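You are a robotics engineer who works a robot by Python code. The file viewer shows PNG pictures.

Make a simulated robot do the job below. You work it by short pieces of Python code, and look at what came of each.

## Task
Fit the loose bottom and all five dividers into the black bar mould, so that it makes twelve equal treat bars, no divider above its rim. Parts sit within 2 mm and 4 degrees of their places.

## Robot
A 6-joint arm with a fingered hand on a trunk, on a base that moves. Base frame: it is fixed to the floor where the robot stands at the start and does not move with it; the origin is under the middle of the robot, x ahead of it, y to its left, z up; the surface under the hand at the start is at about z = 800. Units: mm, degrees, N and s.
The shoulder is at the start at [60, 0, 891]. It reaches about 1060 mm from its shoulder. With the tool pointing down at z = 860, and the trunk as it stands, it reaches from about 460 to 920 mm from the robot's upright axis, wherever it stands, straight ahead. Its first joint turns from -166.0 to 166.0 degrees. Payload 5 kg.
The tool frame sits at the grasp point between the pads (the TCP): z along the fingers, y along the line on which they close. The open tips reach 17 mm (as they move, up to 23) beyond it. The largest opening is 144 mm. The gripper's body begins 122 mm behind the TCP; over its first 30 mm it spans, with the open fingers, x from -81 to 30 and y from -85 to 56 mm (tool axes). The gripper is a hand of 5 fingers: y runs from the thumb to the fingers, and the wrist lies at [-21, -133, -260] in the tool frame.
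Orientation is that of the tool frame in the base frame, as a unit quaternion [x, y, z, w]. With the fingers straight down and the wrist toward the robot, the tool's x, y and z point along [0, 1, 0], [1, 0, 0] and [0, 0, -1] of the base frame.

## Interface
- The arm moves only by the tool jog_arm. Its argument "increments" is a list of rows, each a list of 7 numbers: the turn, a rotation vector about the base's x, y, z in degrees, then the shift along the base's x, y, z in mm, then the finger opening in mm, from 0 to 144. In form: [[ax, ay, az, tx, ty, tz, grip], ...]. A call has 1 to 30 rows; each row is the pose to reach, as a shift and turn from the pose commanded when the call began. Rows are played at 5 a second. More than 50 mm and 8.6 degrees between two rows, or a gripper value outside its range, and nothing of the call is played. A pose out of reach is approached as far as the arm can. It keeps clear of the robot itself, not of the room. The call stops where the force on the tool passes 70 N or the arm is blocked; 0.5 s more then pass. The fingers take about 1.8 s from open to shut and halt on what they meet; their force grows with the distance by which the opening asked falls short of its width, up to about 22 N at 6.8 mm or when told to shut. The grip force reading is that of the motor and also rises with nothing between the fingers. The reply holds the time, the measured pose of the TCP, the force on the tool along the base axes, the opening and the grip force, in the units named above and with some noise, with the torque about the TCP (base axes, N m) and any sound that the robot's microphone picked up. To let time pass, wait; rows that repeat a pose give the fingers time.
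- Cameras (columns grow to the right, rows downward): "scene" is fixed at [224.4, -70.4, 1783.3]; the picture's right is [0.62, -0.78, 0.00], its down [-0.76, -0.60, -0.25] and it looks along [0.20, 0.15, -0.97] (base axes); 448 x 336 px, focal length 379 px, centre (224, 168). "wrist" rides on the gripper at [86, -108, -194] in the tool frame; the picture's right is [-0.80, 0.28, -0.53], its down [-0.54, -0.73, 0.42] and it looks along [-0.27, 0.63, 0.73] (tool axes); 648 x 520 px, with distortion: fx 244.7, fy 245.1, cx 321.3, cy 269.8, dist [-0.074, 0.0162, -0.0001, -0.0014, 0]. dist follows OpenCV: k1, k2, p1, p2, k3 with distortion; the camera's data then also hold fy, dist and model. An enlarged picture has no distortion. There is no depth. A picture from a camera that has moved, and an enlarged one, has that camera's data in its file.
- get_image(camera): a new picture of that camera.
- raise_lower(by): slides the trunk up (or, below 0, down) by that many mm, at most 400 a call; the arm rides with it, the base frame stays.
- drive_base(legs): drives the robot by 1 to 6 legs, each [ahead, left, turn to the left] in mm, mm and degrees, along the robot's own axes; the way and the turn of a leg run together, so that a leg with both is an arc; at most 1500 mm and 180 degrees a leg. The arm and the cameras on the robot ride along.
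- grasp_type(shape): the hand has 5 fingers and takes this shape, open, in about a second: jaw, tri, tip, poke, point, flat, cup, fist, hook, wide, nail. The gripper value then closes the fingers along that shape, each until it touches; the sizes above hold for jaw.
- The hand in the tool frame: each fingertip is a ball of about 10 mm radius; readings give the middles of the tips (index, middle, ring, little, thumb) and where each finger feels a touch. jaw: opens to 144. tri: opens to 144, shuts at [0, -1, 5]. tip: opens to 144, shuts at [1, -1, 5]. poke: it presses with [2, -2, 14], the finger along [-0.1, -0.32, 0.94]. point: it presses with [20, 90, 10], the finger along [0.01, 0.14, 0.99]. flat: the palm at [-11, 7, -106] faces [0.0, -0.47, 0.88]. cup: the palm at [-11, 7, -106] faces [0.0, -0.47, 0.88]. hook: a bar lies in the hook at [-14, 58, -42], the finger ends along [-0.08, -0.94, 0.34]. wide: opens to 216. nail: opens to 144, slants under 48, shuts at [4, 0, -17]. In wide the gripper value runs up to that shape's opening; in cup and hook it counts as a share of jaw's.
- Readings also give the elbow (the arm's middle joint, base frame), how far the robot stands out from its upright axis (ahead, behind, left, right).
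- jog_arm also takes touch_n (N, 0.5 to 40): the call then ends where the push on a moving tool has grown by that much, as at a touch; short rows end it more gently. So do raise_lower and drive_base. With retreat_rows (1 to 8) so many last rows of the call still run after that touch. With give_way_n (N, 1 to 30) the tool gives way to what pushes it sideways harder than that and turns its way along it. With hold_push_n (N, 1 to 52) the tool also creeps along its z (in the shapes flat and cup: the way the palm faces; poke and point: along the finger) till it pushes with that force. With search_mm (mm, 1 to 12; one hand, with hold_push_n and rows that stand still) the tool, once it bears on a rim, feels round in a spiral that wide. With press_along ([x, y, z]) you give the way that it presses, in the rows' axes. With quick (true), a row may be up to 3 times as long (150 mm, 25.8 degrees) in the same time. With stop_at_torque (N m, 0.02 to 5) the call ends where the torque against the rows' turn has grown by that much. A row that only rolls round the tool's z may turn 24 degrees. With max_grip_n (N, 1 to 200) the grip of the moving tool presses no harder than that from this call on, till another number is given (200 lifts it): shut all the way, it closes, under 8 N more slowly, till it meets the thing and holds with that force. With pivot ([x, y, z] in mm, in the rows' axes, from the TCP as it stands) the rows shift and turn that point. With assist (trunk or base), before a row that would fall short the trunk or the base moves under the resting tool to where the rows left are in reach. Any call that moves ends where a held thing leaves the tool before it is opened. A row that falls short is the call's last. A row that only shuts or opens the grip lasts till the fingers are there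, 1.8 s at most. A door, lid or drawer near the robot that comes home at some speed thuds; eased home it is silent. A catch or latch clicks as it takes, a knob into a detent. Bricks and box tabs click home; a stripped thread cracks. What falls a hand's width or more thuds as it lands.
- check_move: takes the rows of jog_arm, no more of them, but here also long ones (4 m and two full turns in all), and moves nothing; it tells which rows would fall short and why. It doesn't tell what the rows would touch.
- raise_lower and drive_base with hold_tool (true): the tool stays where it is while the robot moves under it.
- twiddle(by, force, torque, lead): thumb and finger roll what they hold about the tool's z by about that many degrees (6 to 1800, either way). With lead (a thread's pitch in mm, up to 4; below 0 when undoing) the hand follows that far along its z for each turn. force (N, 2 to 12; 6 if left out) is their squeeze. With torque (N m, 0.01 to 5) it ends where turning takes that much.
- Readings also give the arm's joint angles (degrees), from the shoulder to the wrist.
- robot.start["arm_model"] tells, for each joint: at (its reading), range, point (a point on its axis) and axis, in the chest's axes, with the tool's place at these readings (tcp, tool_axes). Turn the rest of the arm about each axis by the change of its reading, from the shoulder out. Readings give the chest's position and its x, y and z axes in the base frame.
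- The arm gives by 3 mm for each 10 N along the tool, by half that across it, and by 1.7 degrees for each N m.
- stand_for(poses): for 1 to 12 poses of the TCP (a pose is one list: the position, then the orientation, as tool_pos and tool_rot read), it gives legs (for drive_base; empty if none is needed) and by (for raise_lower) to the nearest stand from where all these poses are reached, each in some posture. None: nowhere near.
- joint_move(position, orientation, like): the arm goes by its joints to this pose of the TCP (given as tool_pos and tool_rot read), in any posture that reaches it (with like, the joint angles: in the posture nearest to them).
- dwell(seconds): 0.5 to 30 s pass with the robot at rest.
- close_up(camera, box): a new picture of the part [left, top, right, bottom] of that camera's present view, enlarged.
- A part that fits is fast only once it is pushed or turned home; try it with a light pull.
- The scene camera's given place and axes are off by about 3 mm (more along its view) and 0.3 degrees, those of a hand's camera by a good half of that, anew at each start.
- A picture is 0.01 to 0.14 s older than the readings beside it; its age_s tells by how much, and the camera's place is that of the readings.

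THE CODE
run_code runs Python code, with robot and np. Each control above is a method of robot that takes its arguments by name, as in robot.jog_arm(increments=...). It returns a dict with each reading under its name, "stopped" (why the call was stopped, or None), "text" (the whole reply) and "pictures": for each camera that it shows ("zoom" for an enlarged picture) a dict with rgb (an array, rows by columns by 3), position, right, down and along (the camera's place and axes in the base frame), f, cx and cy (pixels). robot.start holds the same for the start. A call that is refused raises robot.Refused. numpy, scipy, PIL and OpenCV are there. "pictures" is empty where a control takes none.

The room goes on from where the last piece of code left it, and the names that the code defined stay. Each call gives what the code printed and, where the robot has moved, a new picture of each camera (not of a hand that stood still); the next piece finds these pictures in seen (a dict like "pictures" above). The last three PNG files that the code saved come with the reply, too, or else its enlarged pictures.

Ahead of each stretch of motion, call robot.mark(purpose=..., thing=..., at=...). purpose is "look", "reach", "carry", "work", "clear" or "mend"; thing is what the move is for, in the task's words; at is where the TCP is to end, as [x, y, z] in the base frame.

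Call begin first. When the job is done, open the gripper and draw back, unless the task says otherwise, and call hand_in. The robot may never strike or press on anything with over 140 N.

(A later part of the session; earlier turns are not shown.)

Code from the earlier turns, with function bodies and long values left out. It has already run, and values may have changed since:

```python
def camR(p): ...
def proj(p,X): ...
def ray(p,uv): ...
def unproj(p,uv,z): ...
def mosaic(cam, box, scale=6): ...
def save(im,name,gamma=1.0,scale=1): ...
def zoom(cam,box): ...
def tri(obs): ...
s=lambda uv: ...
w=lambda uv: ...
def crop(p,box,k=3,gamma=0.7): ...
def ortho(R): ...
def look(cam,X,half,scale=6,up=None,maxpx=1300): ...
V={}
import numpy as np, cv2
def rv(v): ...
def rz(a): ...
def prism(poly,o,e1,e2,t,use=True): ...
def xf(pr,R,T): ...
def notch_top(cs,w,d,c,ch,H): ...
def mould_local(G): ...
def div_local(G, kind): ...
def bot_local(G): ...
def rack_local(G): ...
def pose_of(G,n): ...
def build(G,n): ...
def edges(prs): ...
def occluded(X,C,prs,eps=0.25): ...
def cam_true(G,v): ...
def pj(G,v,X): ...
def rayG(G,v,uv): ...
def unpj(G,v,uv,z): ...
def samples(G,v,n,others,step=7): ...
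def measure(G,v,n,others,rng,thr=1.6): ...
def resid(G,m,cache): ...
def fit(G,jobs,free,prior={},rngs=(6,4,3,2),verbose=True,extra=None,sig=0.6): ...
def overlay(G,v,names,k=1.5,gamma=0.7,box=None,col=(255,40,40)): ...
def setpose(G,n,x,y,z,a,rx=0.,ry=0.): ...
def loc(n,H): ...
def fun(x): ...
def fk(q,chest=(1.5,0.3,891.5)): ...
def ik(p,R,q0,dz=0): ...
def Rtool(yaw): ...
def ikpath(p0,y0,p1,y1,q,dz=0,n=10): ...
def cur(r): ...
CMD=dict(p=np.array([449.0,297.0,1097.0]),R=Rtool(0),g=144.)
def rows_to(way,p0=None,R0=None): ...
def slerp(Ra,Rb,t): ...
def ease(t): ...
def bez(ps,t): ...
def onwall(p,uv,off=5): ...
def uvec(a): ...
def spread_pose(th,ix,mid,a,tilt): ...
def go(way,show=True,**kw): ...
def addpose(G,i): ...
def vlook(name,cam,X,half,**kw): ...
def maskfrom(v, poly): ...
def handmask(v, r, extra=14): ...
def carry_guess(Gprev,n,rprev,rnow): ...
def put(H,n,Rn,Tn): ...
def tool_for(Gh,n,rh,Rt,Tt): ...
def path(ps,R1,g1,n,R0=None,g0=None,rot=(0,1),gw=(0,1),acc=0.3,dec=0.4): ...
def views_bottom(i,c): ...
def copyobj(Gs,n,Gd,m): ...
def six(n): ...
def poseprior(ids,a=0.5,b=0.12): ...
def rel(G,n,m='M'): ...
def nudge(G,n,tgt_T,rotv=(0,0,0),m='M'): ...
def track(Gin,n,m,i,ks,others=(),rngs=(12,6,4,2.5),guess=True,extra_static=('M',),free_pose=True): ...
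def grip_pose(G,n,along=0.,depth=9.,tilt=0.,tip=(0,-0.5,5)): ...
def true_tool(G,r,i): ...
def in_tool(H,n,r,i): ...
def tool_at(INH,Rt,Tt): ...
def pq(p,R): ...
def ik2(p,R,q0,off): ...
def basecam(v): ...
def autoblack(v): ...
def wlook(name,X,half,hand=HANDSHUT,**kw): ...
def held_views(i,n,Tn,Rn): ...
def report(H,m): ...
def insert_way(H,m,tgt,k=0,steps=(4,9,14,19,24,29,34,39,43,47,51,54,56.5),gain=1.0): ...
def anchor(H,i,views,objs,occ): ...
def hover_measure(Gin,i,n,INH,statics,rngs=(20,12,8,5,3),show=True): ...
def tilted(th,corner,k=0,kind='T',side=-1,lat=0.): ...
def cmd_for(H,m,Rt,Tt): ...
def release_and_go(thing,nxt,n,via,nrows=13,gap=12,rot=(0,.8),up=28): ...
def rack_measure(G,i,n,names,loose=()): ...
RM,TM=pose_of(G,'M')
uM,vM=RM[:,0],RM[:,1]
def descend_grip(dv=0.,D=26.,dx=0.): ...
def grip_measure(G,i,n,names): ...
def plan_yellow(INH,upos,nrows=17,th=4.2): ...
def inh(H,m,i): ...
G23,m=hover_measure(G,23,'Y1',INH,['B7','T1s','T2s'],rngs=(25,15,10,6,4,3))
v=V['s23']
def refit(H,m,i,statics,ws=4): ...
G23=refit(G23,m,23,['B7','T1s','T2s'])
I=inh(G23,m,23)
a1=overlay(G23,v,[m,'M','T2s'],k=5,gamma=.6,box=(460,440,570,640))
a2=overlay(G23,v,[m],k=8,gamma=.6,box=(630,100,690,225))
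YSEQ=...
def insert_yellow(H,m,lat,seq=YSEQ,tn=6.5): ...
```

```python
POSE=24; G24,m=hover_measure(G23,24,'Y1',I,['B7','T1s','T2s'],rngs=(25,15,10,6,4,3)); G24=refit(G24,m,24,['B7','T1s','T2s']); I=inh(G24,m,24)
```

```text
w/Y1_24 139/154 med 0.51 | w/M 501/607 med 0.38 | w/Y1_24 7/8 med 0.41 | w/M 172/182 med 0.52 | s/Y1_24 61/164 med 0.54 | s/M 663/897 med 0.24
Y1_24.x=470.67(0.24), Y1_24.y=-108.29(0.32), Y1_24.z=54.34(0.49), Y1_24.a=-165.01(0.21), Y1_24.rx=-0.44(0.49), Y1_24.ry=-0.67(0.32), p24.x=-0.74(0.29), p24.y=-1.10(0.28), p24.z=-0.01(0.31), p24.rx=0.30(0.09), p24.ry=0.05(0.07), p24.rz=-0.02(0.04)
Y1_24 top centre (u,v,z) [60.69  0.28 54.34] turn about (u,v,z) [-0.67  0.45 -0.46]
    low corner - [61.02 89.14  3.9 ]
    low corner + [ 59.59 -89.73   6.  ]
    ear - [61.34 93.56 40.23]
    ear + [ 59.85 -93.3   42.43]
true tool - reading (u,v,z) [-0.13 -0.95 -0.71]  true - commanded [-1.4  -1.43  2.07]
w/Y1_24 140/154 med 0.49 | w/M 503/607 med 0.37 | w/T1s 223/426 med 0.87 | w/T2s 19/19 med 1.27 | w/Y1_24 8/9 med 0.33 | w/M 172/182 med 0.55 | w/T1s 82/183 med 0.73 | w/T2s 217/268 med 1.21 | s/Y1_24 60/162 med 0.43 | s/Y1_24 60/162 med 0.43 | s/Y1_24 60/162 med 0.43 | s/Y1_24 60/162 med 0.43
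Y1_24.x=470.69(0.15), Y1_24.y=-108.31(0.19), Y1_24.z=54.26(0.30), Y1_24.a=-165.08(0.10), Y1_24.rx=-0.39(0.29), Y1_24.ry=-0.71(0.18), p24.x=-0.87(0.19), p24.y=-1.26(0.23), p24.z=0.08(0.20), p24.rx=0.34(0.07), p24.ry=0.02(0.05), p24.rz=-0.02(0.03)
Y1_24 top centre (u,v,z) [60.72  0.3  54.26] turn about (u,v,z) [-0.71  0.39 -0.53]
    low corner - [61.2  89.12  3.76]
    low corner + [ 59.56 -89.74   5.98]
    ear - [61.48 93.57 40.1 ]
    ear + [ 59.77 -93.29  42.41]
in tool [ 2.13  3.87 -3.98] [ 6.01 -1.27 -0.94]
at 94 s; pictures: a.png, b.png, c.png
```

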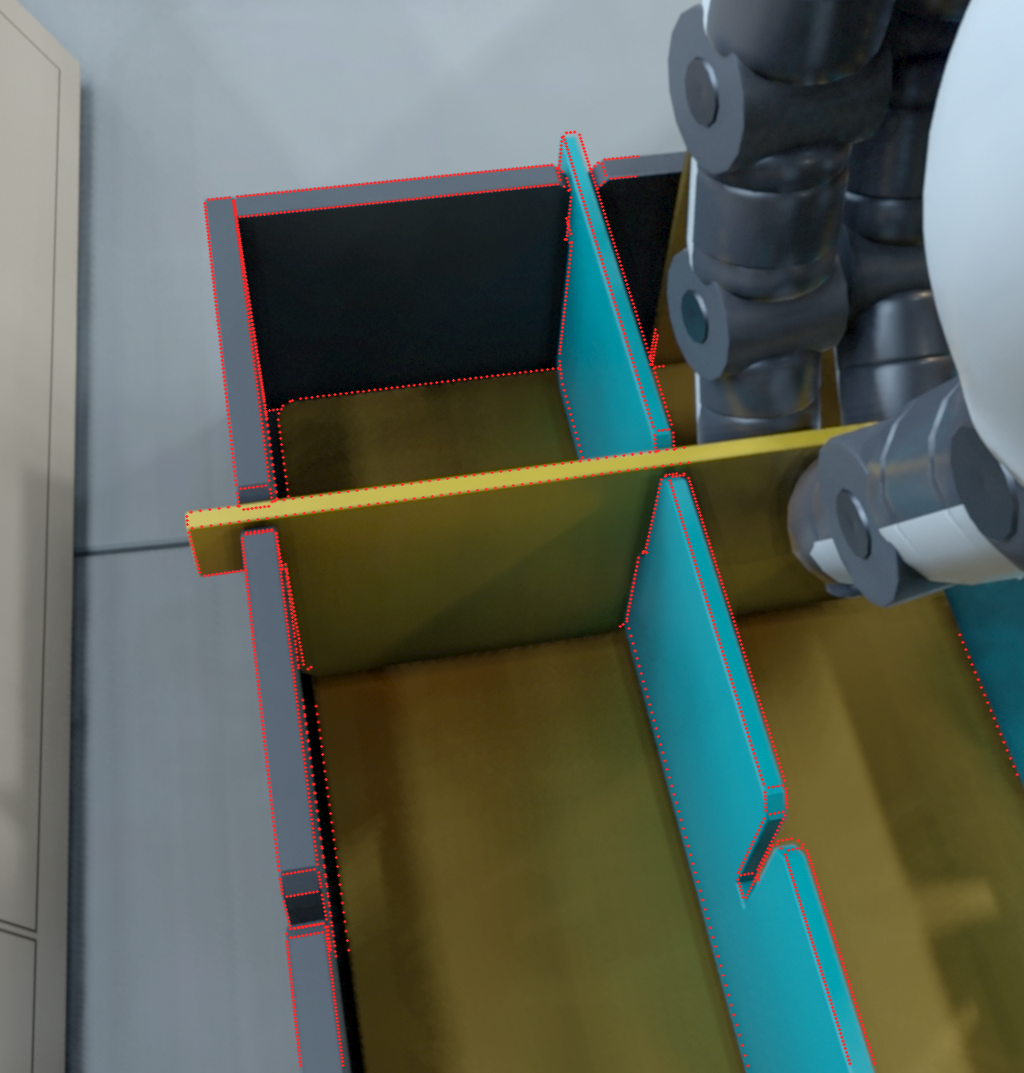

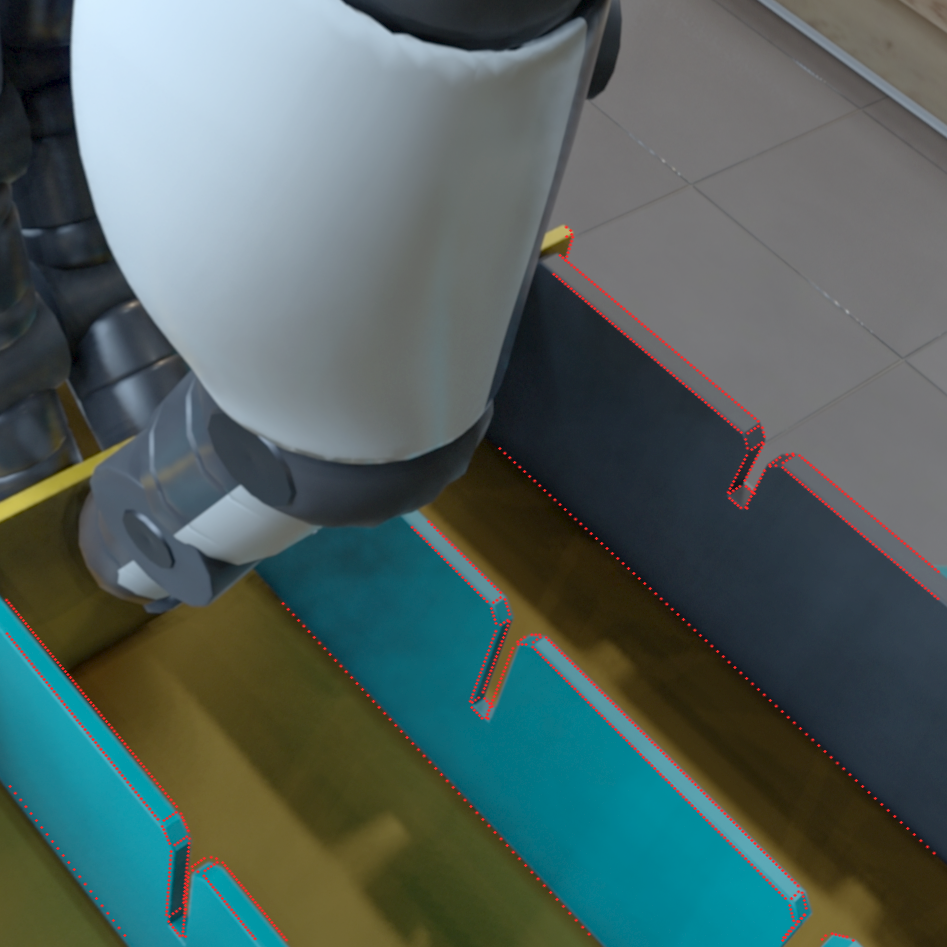

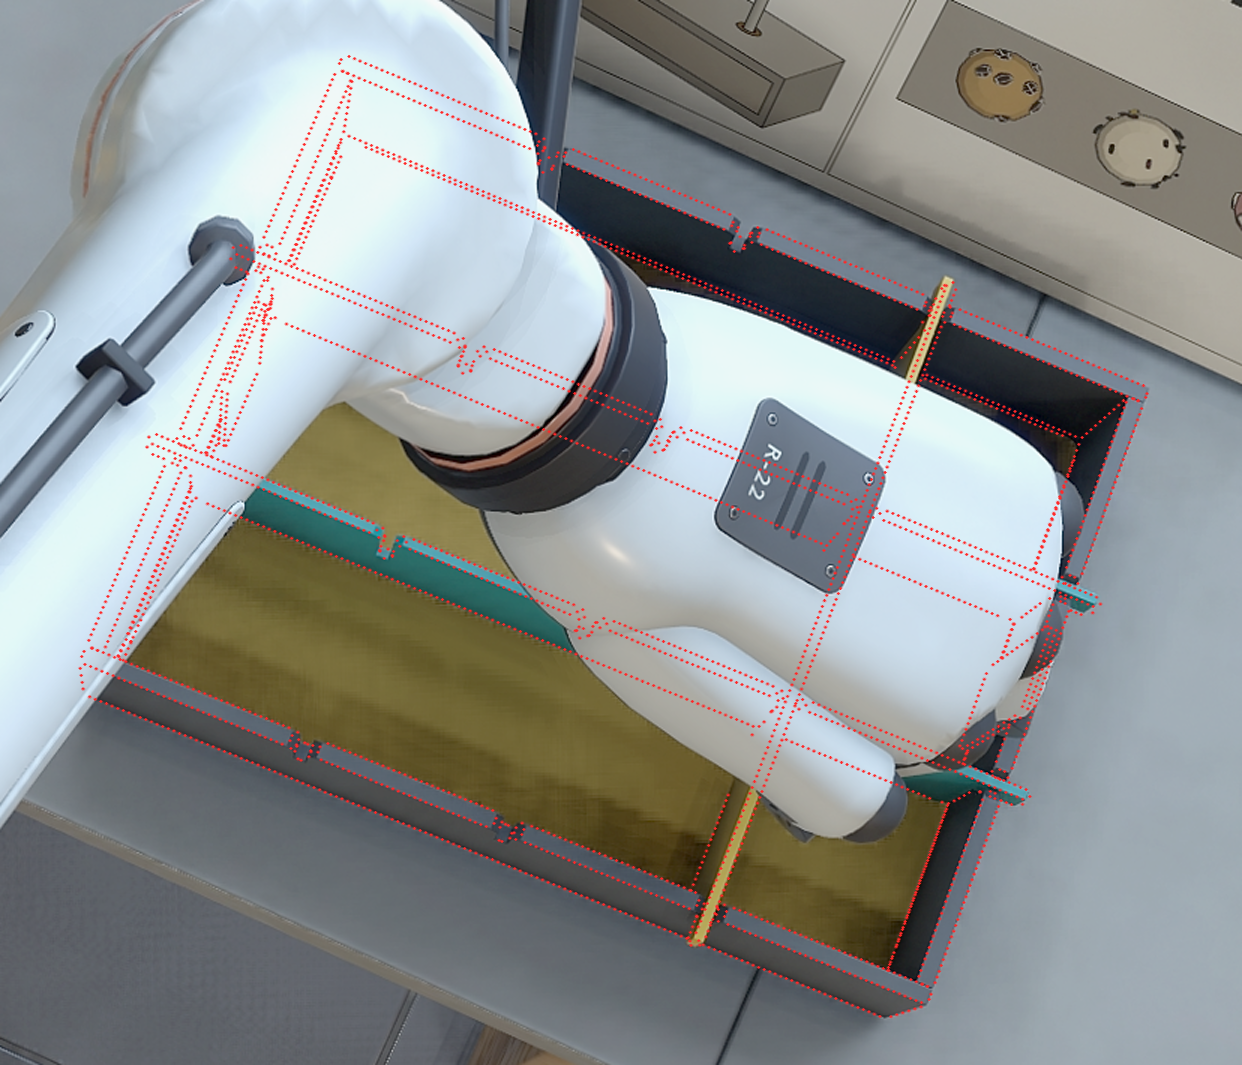

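```python
G=G24; setpose(G,'Y1s',*(TM+uM*59.9)[:2],55.4,G['M.a']-90)
def release_and_go(thing,nxt,n,via,nrows=17,gap=11,gap2=18,rot=(0.02,.92),up=34,shift=0.,lean=0.):
    pa=CMD['p'].copy(); Rc=CMD['R']
    robot.mark(purpose='clear',thing=thing,at=[float(x) for x in pa+[0,0,up]])
    r=go([(pa,Rc,gap),(pa+[0,0,6],Rc,gap),(pa+[0,0,18],Rc,gap),(pa+[0,0,up],Rc,gap)],show=False); print(r['tool_pos'],r['ft_force'],r['fingertips'],r['stopped'])
    if r['stopped']: return r
    pg,Rg=grip_pose(G,n,along=0,depth=8.5,tilt=5+lean,tip=(0,-0.8,5)); pg=pg+uvec(G[n+'.a']+90)*shift; ph=pg+[0,0,26]; pa=CMD['p'].copy()
    robot.mark(purpose='reach',thing=nxt,at=[float(x) for x in pg])
    way=path([pa,pa+[0,8,55],via,ph+[3,-15,50],ph],Rg,gap,nrows,acc=.15,dec=.45,rot=rot)
    way=[(p_,R_,gap if i<5 else gap2) for i,(p_,R_,g) in enumerate(way)]
    t=robot.check_move(increments=rows_to(way))['text']; print(t[:100])
    if t.startswith('every'): r=go(way+[way[-1]])
    return r
r=release_and_go('first yellow divider','second yellow divider','Y2',(415,110,945),shift=1.8,lean=1.0)
```

```text
[469.9, -106.0, 882.7] [-0.4, -0.6, 0.1] [[12.1, 14.5, 5.4], [-12.9, 15.8, 4.9], [-35.4, -9.8, -79.3], [-52.2, -12.0, -87.9], [0.0, -16.0, 4.3]] None
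every row is in reach
fingertips at the last pose, as now bent (base frame): [[383.0, 314.0, 876.0],
clock: 101.0
tool_pos: [373.0, 298.4, 880.4]
tool_rot: [0.564, 0.824, 0.041, 0.029]
ft_force: [0.3, -0.5, -0.8]
torque: [0.0, 0.02, 0.0]
finger_gap: 18.8
gripper_force: 0.2
shape: tri
fingertips: [[12.0, 19.4, 6.2], [-12.5, 19.3, 4.9], [-35.4, -9.8, -79.3], [-51.5, -12.0, -87.5], [0.1, -20.3, 3.5]]
joint angles: [-34.4, -7.2, 0.0, 119.6, -28.0, 31.3, 19.7]
elbow: [-93.8, -0.6, 1245.8]
joints allow a turn about the tool's z of: [210.0, 0.0]
trunk travel left (down, up): [-300.0, 290.0]
robot x, y, heading: [-153.4, -4.0, 0.1]
stands out: [597.0, 319.0, 344.0, 319.0]
chest position: [-148.0, -0.4, 890.7]
chest axes: [[1.0, -0.0001, -0.0005], [0.0001, 1.0, -0.001], [0.0005, 0.001, 1.0]]
stopped: None | pos err [-0.85  1.46 -0.41] rot err [-0.17  0.19 -0.29]
at 101 s; pictures: scene, wrist
```

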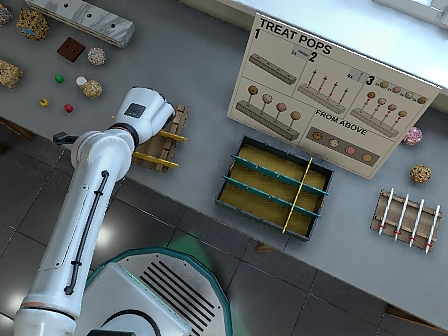

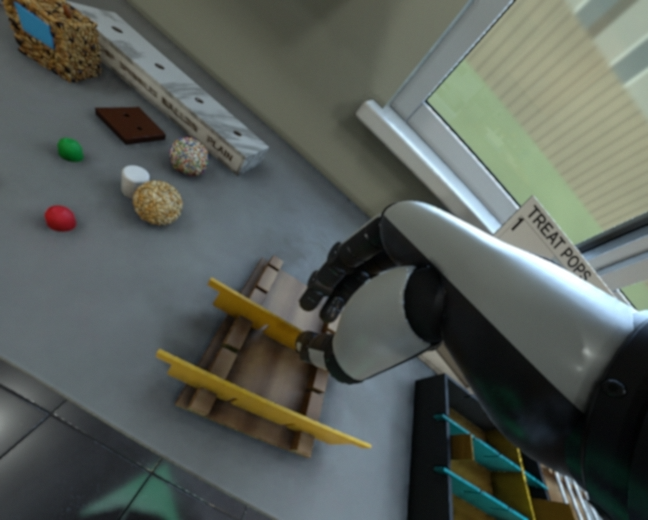

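```python
POSE=25; p,R=cur(r)
def check_seated(G,i,names,save_as='c.png'):
    vs=vlook('s%d_m'%i,'scene',TM+[0,0,45],(175,150))
    H=fit(G,[(vs,['M']+names,['B7'])],['M.x','M.y','M.a']+[n+'.'+k for n in names for k in ('x','y','a','rx')],{},rngs=(5,4,3,2.5),sig=2)
    for n in names: print(n,*rel(H,n))
    save(overlay(H,vs,['M','B7']+names,k=1.5,gamma=.6),save_as); return H
H=check_seated(G,25,['T1s','T2s','Y1s'])
G25=rack_measure(H,25,'Y2',['Y2','Y3'],loose=['Y2'])
```

```text
s/M 872/895 med 0.22 | s/T1s 289/292 med 0.06 | s/T2s 282/286 med 0.07 | s/Y1s 191/197 med 0.05
M.x=454.24(0.07), M.y=-49.86(0.08), M.a=-74.56(0.04), T1s.x=483.19(0.11), T1s.y=-41.19(0.16), T1s.a=-74.44(0.07), T1s.rx=0.17(0.37), T2s.x=425.45(0.11), T2s.y=-57.22(0.17), T2s.a=-74.58(0.07), T2s.rx=0.20(0.35), Y1s.x=470.22(0.44), Y1s.y=-107.39(0.21), Y1s.a=-164.59(0.12), Y1s.rx=-0.03(0.32)
T1s [-0.65 30.21 55.49] [ 0.17 -0.04  0.12]
T2s [ -0.58 -29.71  55.41] [ 0.2  -0.1  -0.02]
Y1s [59.71  0.09 55.4 ] [ -0.02   0.02 -90.03]
w/Y2 241/246 med 0.36 | w/Y3 463/476 med 0.32 | s/Y2 86/199 med 0.23 | s/Y3 124/202 med 0.20
p25.x=0.73(0.44), p25.y=-0.15(0.74), p25.z=-0.36(0.53), p25.rx=0.11(0.17), p25.ry=-0.02(0.11), p25.rz=-0.02(0.05), Y2.x=372.34(0.16), Y2.y=296.01(0.16), Y2.a=-68.80(0.10), Y2.rx=5.00(0.23)
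divider in tool [-1.83 -4.47 21.45] [ 0.82 -0.   -0.  ] true-cmd [-0.05  1.59 -0.77] [-0.06  0.17 -0.3 ]
at 101 s; pictures: c.png, a.png, b.png
```

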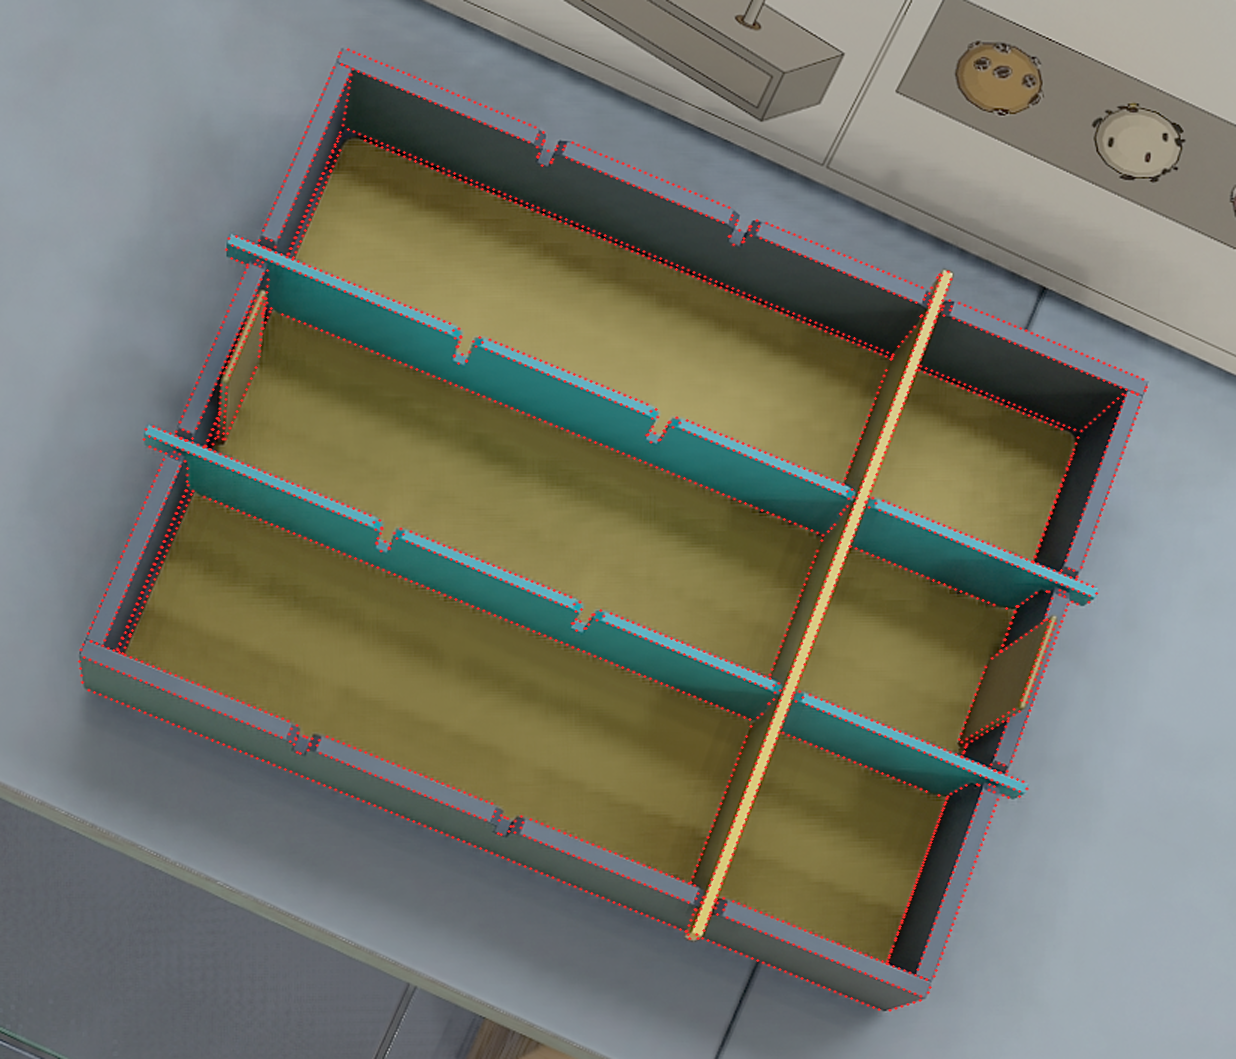

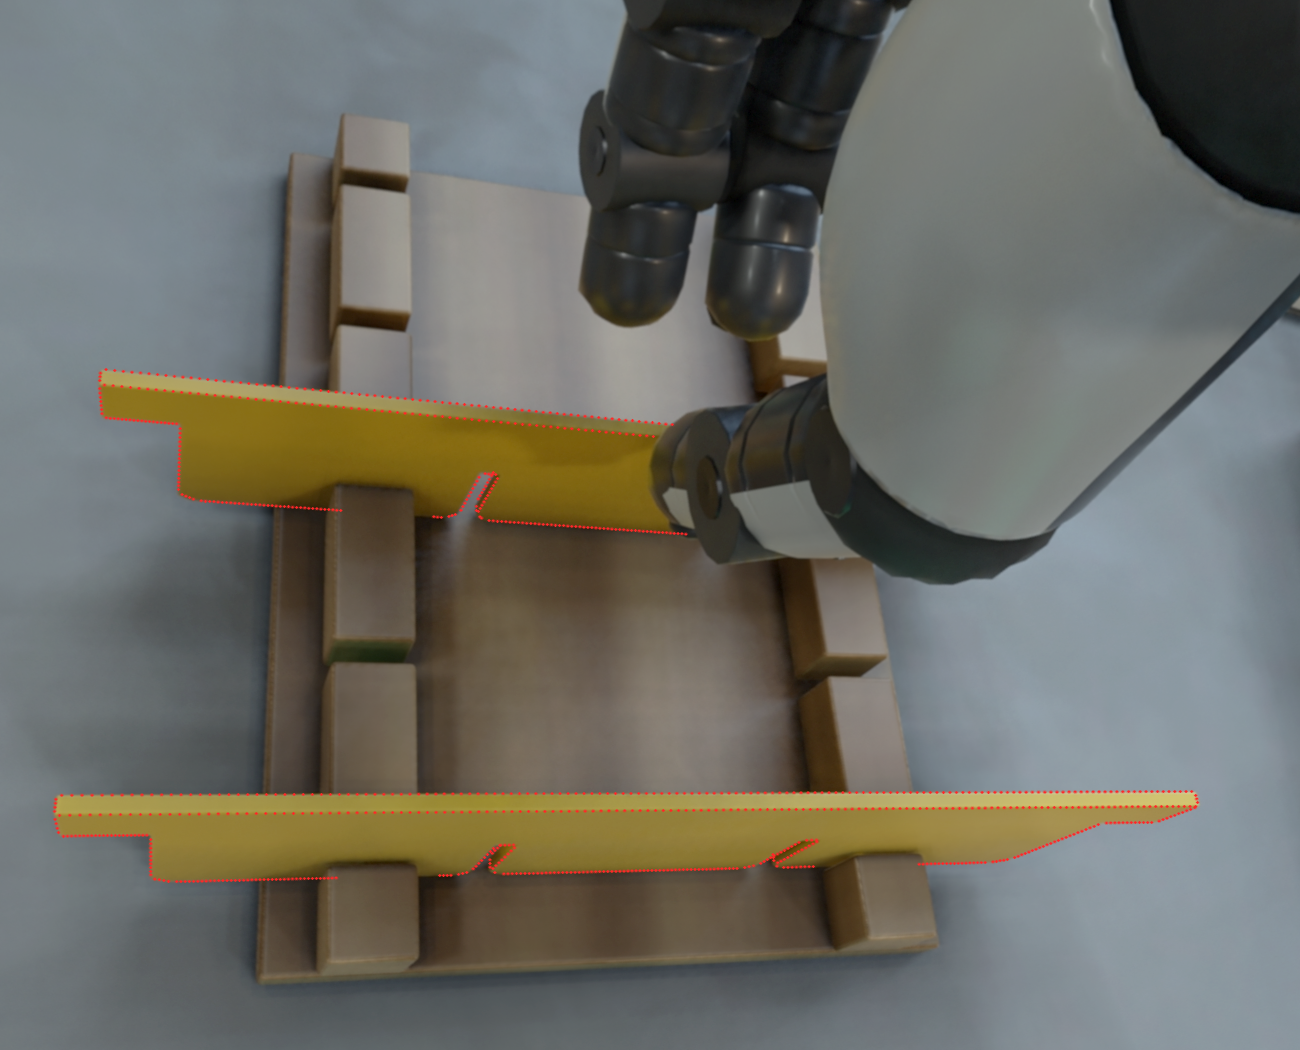

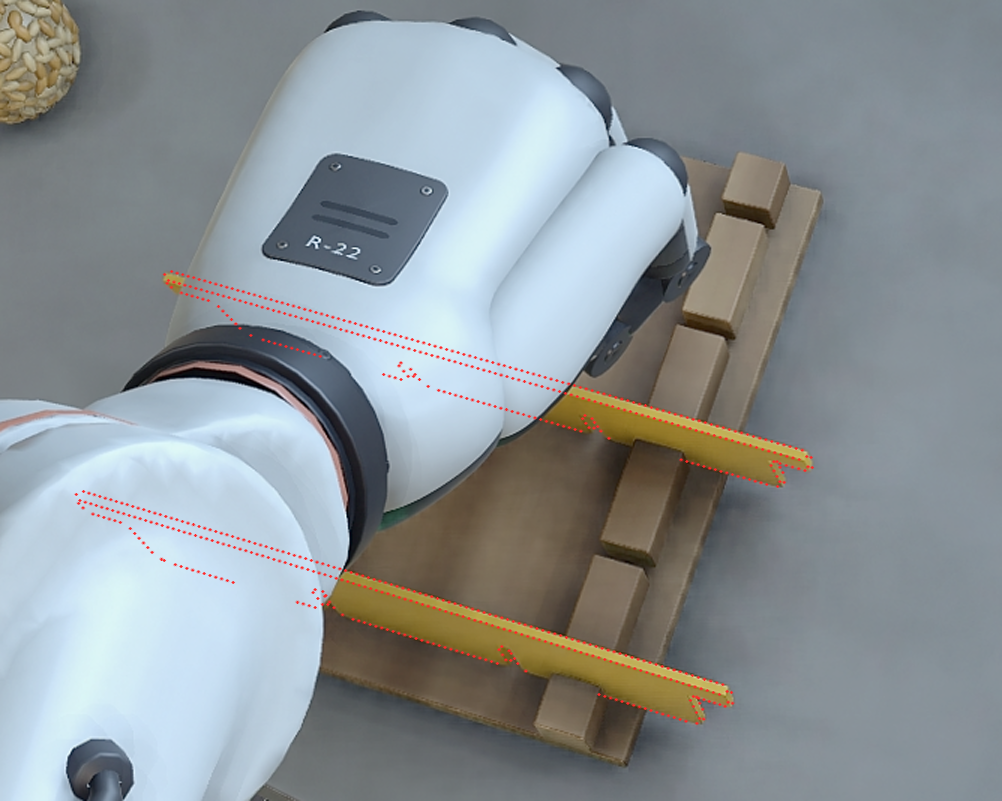

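```python
G=G25; RM,TM=pose_of(G,'M'); uM,vM=RM[:,0],RM[:,1]
r=descend_grip(0,25.7,dx=-1.6)
```

```text
[372.9, 296.8, 854.4] [-0.7, -0.6, 0.6] None None
clock: 105.0
tool_pos: [373.4, 296.4, 854.3]
tool_rot: [0.564, 0.824, 0.041, 0.028]
ft_force: [0.8, 0.8, -0.2]
mean force: [0.27, 0.15, 0.27]
torque: [0.05, -0.01, -0.04]
finger_gap: 0.9
gripper_force: 22.1
shape: tri
fingertips: [[11.8, 6.9, 6.0], [-13.0, 7.9, 4.5], [-35.3, -6.6, -91.9], [-51.8, -8.2, -100.4], [0.5, -11.2, 2.8]]
touch: [[12.7, 0.2, 5.3], [-13.4, 0.1, 4.0], -, -, [0.3, -2.8, 2.5]]
joint angles: [-34.1, -5.9, 0.0, 122.1, -29.3, 27.0, 23.6]
elbow: [-86.9, 3.1, 1247.5]
joints allow a turn about the tool's z of: [210.0, 0.0]
trunk travel left (down, up): [-300.0, 290.0]
robot x, y, heading: [-153.4, -4.0, 0.1]
stands out: [588.0, 319.0, 343.0, 319.0]
chest position: [-148.0, -0.4, 890.7]
chest axes: [[1.0, -0.0001, -0.0005], [0.0001, 1.0, -0.001], [0.0005, 0.001, 1.0]]
stopped: None | pos err [-1.04  0.95 -0.81] rot err [-0.11  0.29 -0.28]
at 105 s; pictures: scene, wrist
```

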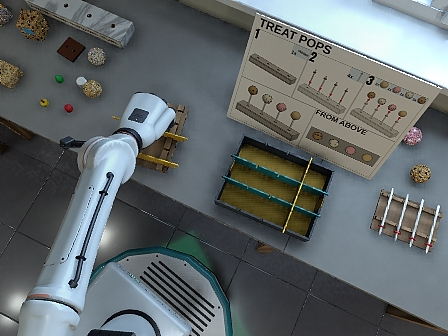

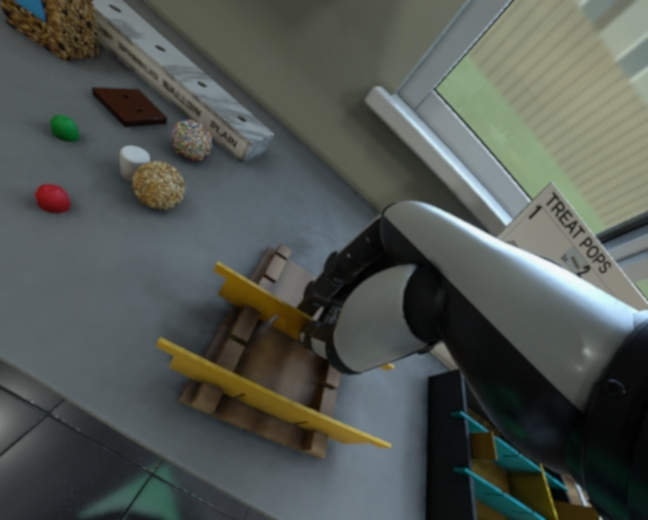

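```python
H=dict(G); H['Y2.x']+=2.2; H['Y2.y']+=0.9; H['Y2.rx']=1.5
POSE=26; G26,INH=grip_measure(H,26,'Y2',['Y3']); G=G26
way=plan_yellow(INH,-0.4,nrows=17)
```

```text
w/Y3 470/486 med 0.35 | w/Y2_26 210/228 med 0.33 | s/Y3 104/196 med 0.23 | s/Y2_26 83/200 med 0.52
p26.x=0.84(0.39), p26.y=-0.82(0.66), p26.z=-0.69(0.48), p26.rx=0.16(0.16), p26.ry=0.12(0.12), p26.rz=-0.08(0.05), Y2_26.x=373.34(0.15), Y2_26.y=295.93(0.15), Y2_26.a=-68.73(0.10), Y2_26.rx=3.51(0.23)
in tool [ 0.22  0.07 -5.06] [ 2.13 -0.19 -0.15]
[-253.   29.   50.] [-456.    7.   50.] [-34.  -8.   0. 118. -27.  33.  17.] cam [ 224.  329. 1077.]
[-252.   29.   62.] [-455.    7.   61.] [-34.  -8.   0. 117. -26.  35.  15.] cam [ 224.  328. 1088.]
[-242.   21.   86.] [-446.   13.   86.] [-34.  -9.   0. 115. -30.  40.  18.] cam [ 230.  329. 1113.]
[-218.   11.  103.] [-421.   21.  102.] [-33. -10.   0. 113. -34.  45.  21.] cam [ 241.  318. 1131.]
[-190.   -1.  111.] [-392.   30.  110.] [-31. -11.   0. 113. -38.  49.  25.] cam [ 255.  306. 1139.]
[-163.  -14.  116.] [-359.   41.  114.] [-30. -11.   0. 112. -42.  53.  30.] cam [ 273.  293. 1145.]
[-138.  -28.  119.] [-325.   52.  117.] [-28. -11.   0. 111. -46.  57.  34.] cam [ 294.  280. 1148.]
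[-114.  -43.  121.] [-289.   63.  117.] [-26. -10.   0. 110. -50.  62.  39.] cam [ 317.  266. 1150.]
[-93. -56. 121.] [-251.   73.  117.] [-24.  -8.   0. 108. -54.  67.  43.] cam [ 343.  249. 1150.]
[-73. -68. 122.] [-211.   82.  116.] [-22.  -6.   0. 106. -58.  72.  47.] cam [ 371.  230. 1150.]
[-55. -79. 121.] [-171.   89.  113.] [-20.  -4.   0. 104. -60.  77.  50.] cam [ 400.  207. 1148.]
[-38. -88. 118.] [-130.   94.  110.] [-18.  -1.   0. 101. -63.  81.  53.] cam [ 428.  182. 1145.]
[-22. -94. 114.] [-90.  98. 104.] [-15.   1.   0.  99. -65.  85.  55.] cam [ 455.  155. 1139.]
[ -9. -99. 108.] [-54. 100.  96.] [-13.   4.   0.  97. -66.  89.  57.] cam [ 479.  129. 1132.]
[  -1. -101.   98.] [-26. 101.  85.] [-11.   7.   0.  95. -67.  91.  60.] cam [ 499.  107. 1121.]
[   1. -103.   87.] [ -7. 101.  72.] [-10.   9.   0.  94. -68.  94.  62.] cam [ 514.   93. 1108.]
[  -1. -103.   77.] [ -1. 100.  62.] [-10.  11.   0.  93. -69.  95.  64.] cam [ 521.   88. 1098.]
[  -0. -103.   74.] [ -0. 100.  59.] [-10.  11.   0.  94. -69.  94.  64.] cam [ 521.   88. 1095.]
every row is in reach
fingertips at the last pose, as now bent (base frame): [[468.0, -53.0, 905.0], [444.0, -60.0, 907.0], [425.0, -46.0, 1005.0], [409.0, -49.0, 1014.0], [452.0, -38.0, 908.0]]
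at 105 s; pictures: scene, wrist, a.png, b.png
```

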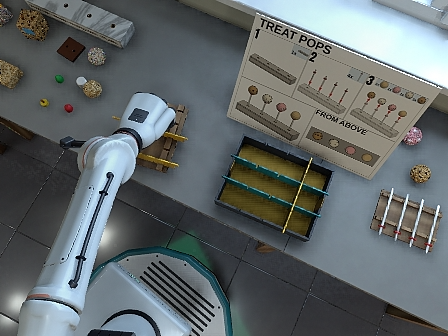

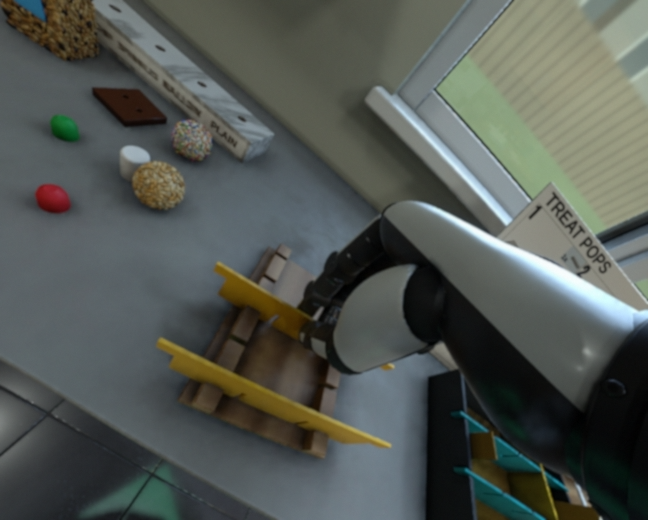

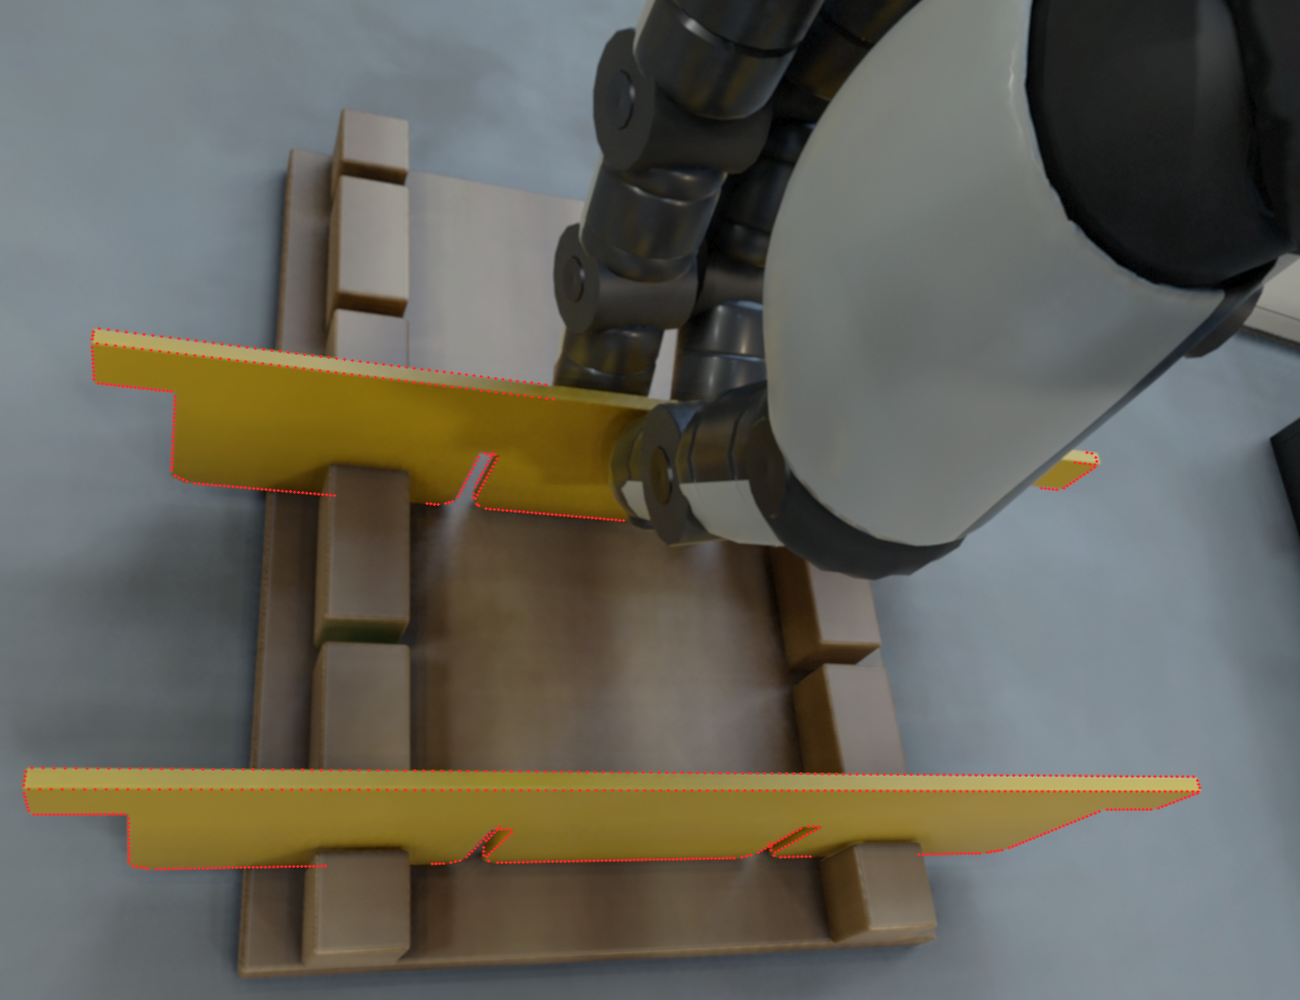

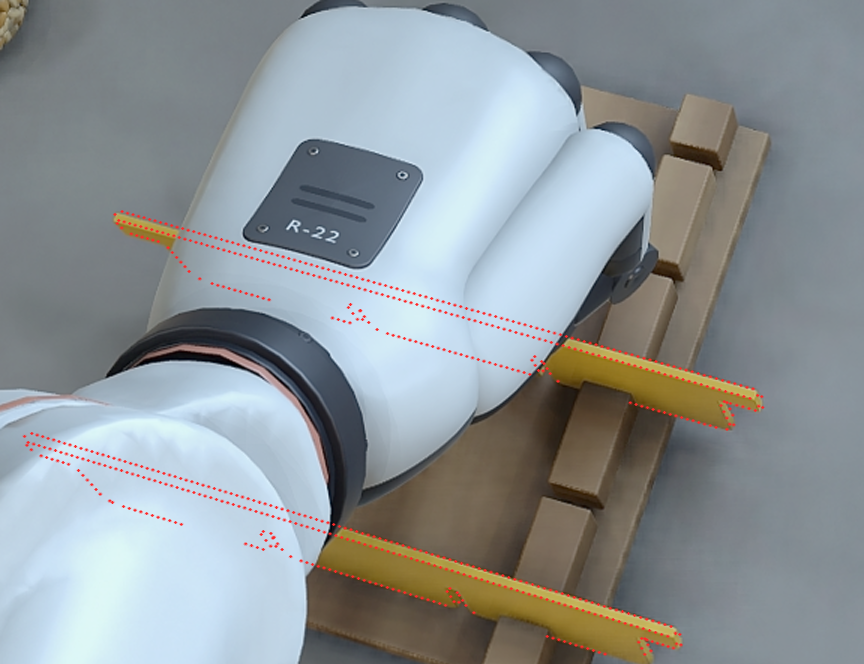

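```python
INH=(INH[0]+[0,0.3,0],rv([1.8,0,0])@INH[1])
import io,contextlib
with contextlib.redirect_stdout(io.StringIO()): way=plan_yellow(INH,-0.4,nrows=17)
vR=uvec(G['Y2.a']+90)
way=[(p_-vR*d,R_,g) for (p_,R_,g),d in zip(way,[0.3,0.8,1.3,1.3,0.8]+[0]*30)]
print(robot.check_move(increments=rows_to(way))['text'][:22])
robot.mark(purpose='carry',thing='second yellow divider',at=[float(x) for x in tool_at(INH,RM@rz(-90),TM+[0,0,55.5])[0]])
r=go(way+[way[-1]])
```

```text
every row is in reach

clock: 109.8
tool_pos: [456.8, -49.1, 910.9]
tool_rot: [0.99, 0.131, -0.031, 0.035]
ft_force: [-0.2, -1.0, 0.2]
torque: [-0.01, 0.0, 0.0]
finger_gap: 0.1
gripper_force: 22.0
shape: tri
fingertips: [[11.8, 6.9, 6.0], [-13.0, 7.9, 4.5], [-35.5, -6.0, -92.7], [-51.8, -8.2, -100.4], [0.5, -11.2, 2.8]]
touch: [[11.4, 0.2, 5.3], [-13.1, -0.4, 4.1], -, -, [-0.2, -2.7, 4.4]]
joint angles: [-10.6, 10.6, 0.0, 94.3, -70.1, 94.5, 65.5]
elbow: [12.1, 20.8, 1230.6]
joints allow a turn about the tool's z of: [60.0, -180.0]
trunk travel left (down, up): [-300.0, 290.0]
robot x, y, heading: [-153.4, -4.0, 0.1]
stands out: [685.0, 319.0, 319.0, 319.0]
chest position: [-147.5, -0.8, 890.7]
chest axes: [[1.0, -0.0001, -0.001], [0.0001, 1.0, -0.0005], [0.001, 0.0005, 1.0]]
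stopped: None | pos err [ 1.   -0.11 -0.6 ] rot err [ 0.4   0.15 -0.37]
at 110 s; pictures: scene, wrist
```

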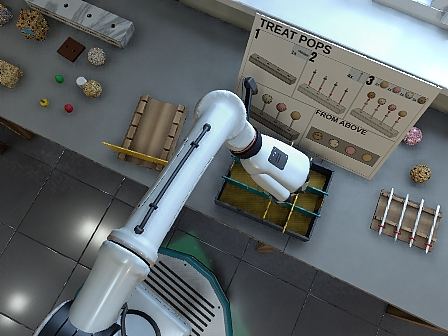

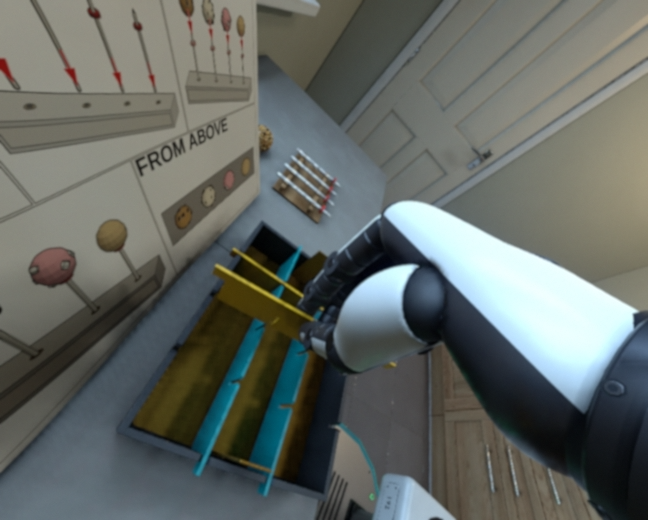

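```python
ST=['B7','T1s','T2s','Y1s']
POSE=27; G27,m=hover_measure(G,27,'Y2',INH,ST,rngs=(25,15,10,6,4,3),show=False); G27=refit(G27,m,27,ST); I=inh(G27,m,27)
def showset(H,m,i,ST):
    for k,f in zip(['w%d_l'%i,'w%d_r'%i,'s%d'%i],'abc'): save(overlay(H,V[k],[m,'M']+ST,k=1 if k[0]=='w' else 1.5,gamma=.6),f+'.png')
showset(G27,m,27,ST)
```

```text
w/Y2_27 243/250 med 0.21 | w/M 460/535 med 0.48 | w/Y2_27 51/53 med 0.21 | w/M 206/263 med 0.34 | s/Y2_27 61/225 med 0.38 | s/M 673/883 med 0.22
Y2_27.x=457.92(0.19), Y2_27.y=-48.10(0.28), Y2_27.z=114.45(0.46), Y2_27.a=-163.82(0.19), Y2_27.rx=-0.01(0.18), Y2_27.ry=-5.41(0.32), p27.x=0.18(0.35), p27.y=0.34(0.35), p27.z=-1.76(0.34), p27.rx=-0.01(0.09), p27.ry=0.22(0.07), p27.rz=-0.02(0.03)
Y2_27 top centre (u,v,z) [ -0.72   4.02 114.45] turn about (u,v,z) [-5.41 -0.03  0.74]
    low corner - [-1.81 88.4  56.85]
    low corner + [  0.48 -89.67  73.71]
    ear - [-1.9  95.81 92.7 ]
    ear + [  0.49 -90.23 110.31]
true tool - reading (u,v,z) [-0.46 -0.47 -1.47]  true - commanded [-0.1   0.47 -2.07]
w/Y2_27 246/250 med 0.24 | w/M 466/535 med 0.63 | w/T1s 381/393 med 0.41 | w/T2s 70/70 med 0.28 | w/Y1s 144/146 med 0.39 | w/Y2_27 50/52 med 0.18 | w/M 202/263 med 0.57 | w/T1s 107/107 med 0.42 | w/T2s 267/275 med 0.52 | s/Y2_27 61/226 med 0.44 | s/Y2_27 61/226 med 0.44 | s/Y2_27 61/226 med 0.44 | s/Y2_27 61/226 med 0.44
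Y2_27.x=458.03(0.15), Y2_27.y=-48.51(0.19), Y2_27.z=113.81(0.33), Y2_27.a=-164.09(0.13), Y2_27.rx=-0.14(0.15), Y2_27.ry=-5.76(0.23), p27.x=0.17(0.23), p27.y=0.08(0.31), p27.z=-1.72(0.24), p27.rx=0.03(0.07), p27.ry=0.21(0.05), p27.rz=-0.04(0.02)
Y2_27 top centre (u,v,z) [ -0.3    4.02 113.81] turn about (u,v,z) [-5.76  0.12  0.47]
    low corner - [-1.12 88.04 55.69]
    low corner + [  0.36 -89.93  73.65]
    ear - [-1.09 95.68 91.49]
    ear + [  0.45 -90.26 110.26]
in tool [ 1.45  0.44 -5.32] [ 3.49 -1.5  -1.04]
at 110 s; pictures: a.png, b.png, c.png
```

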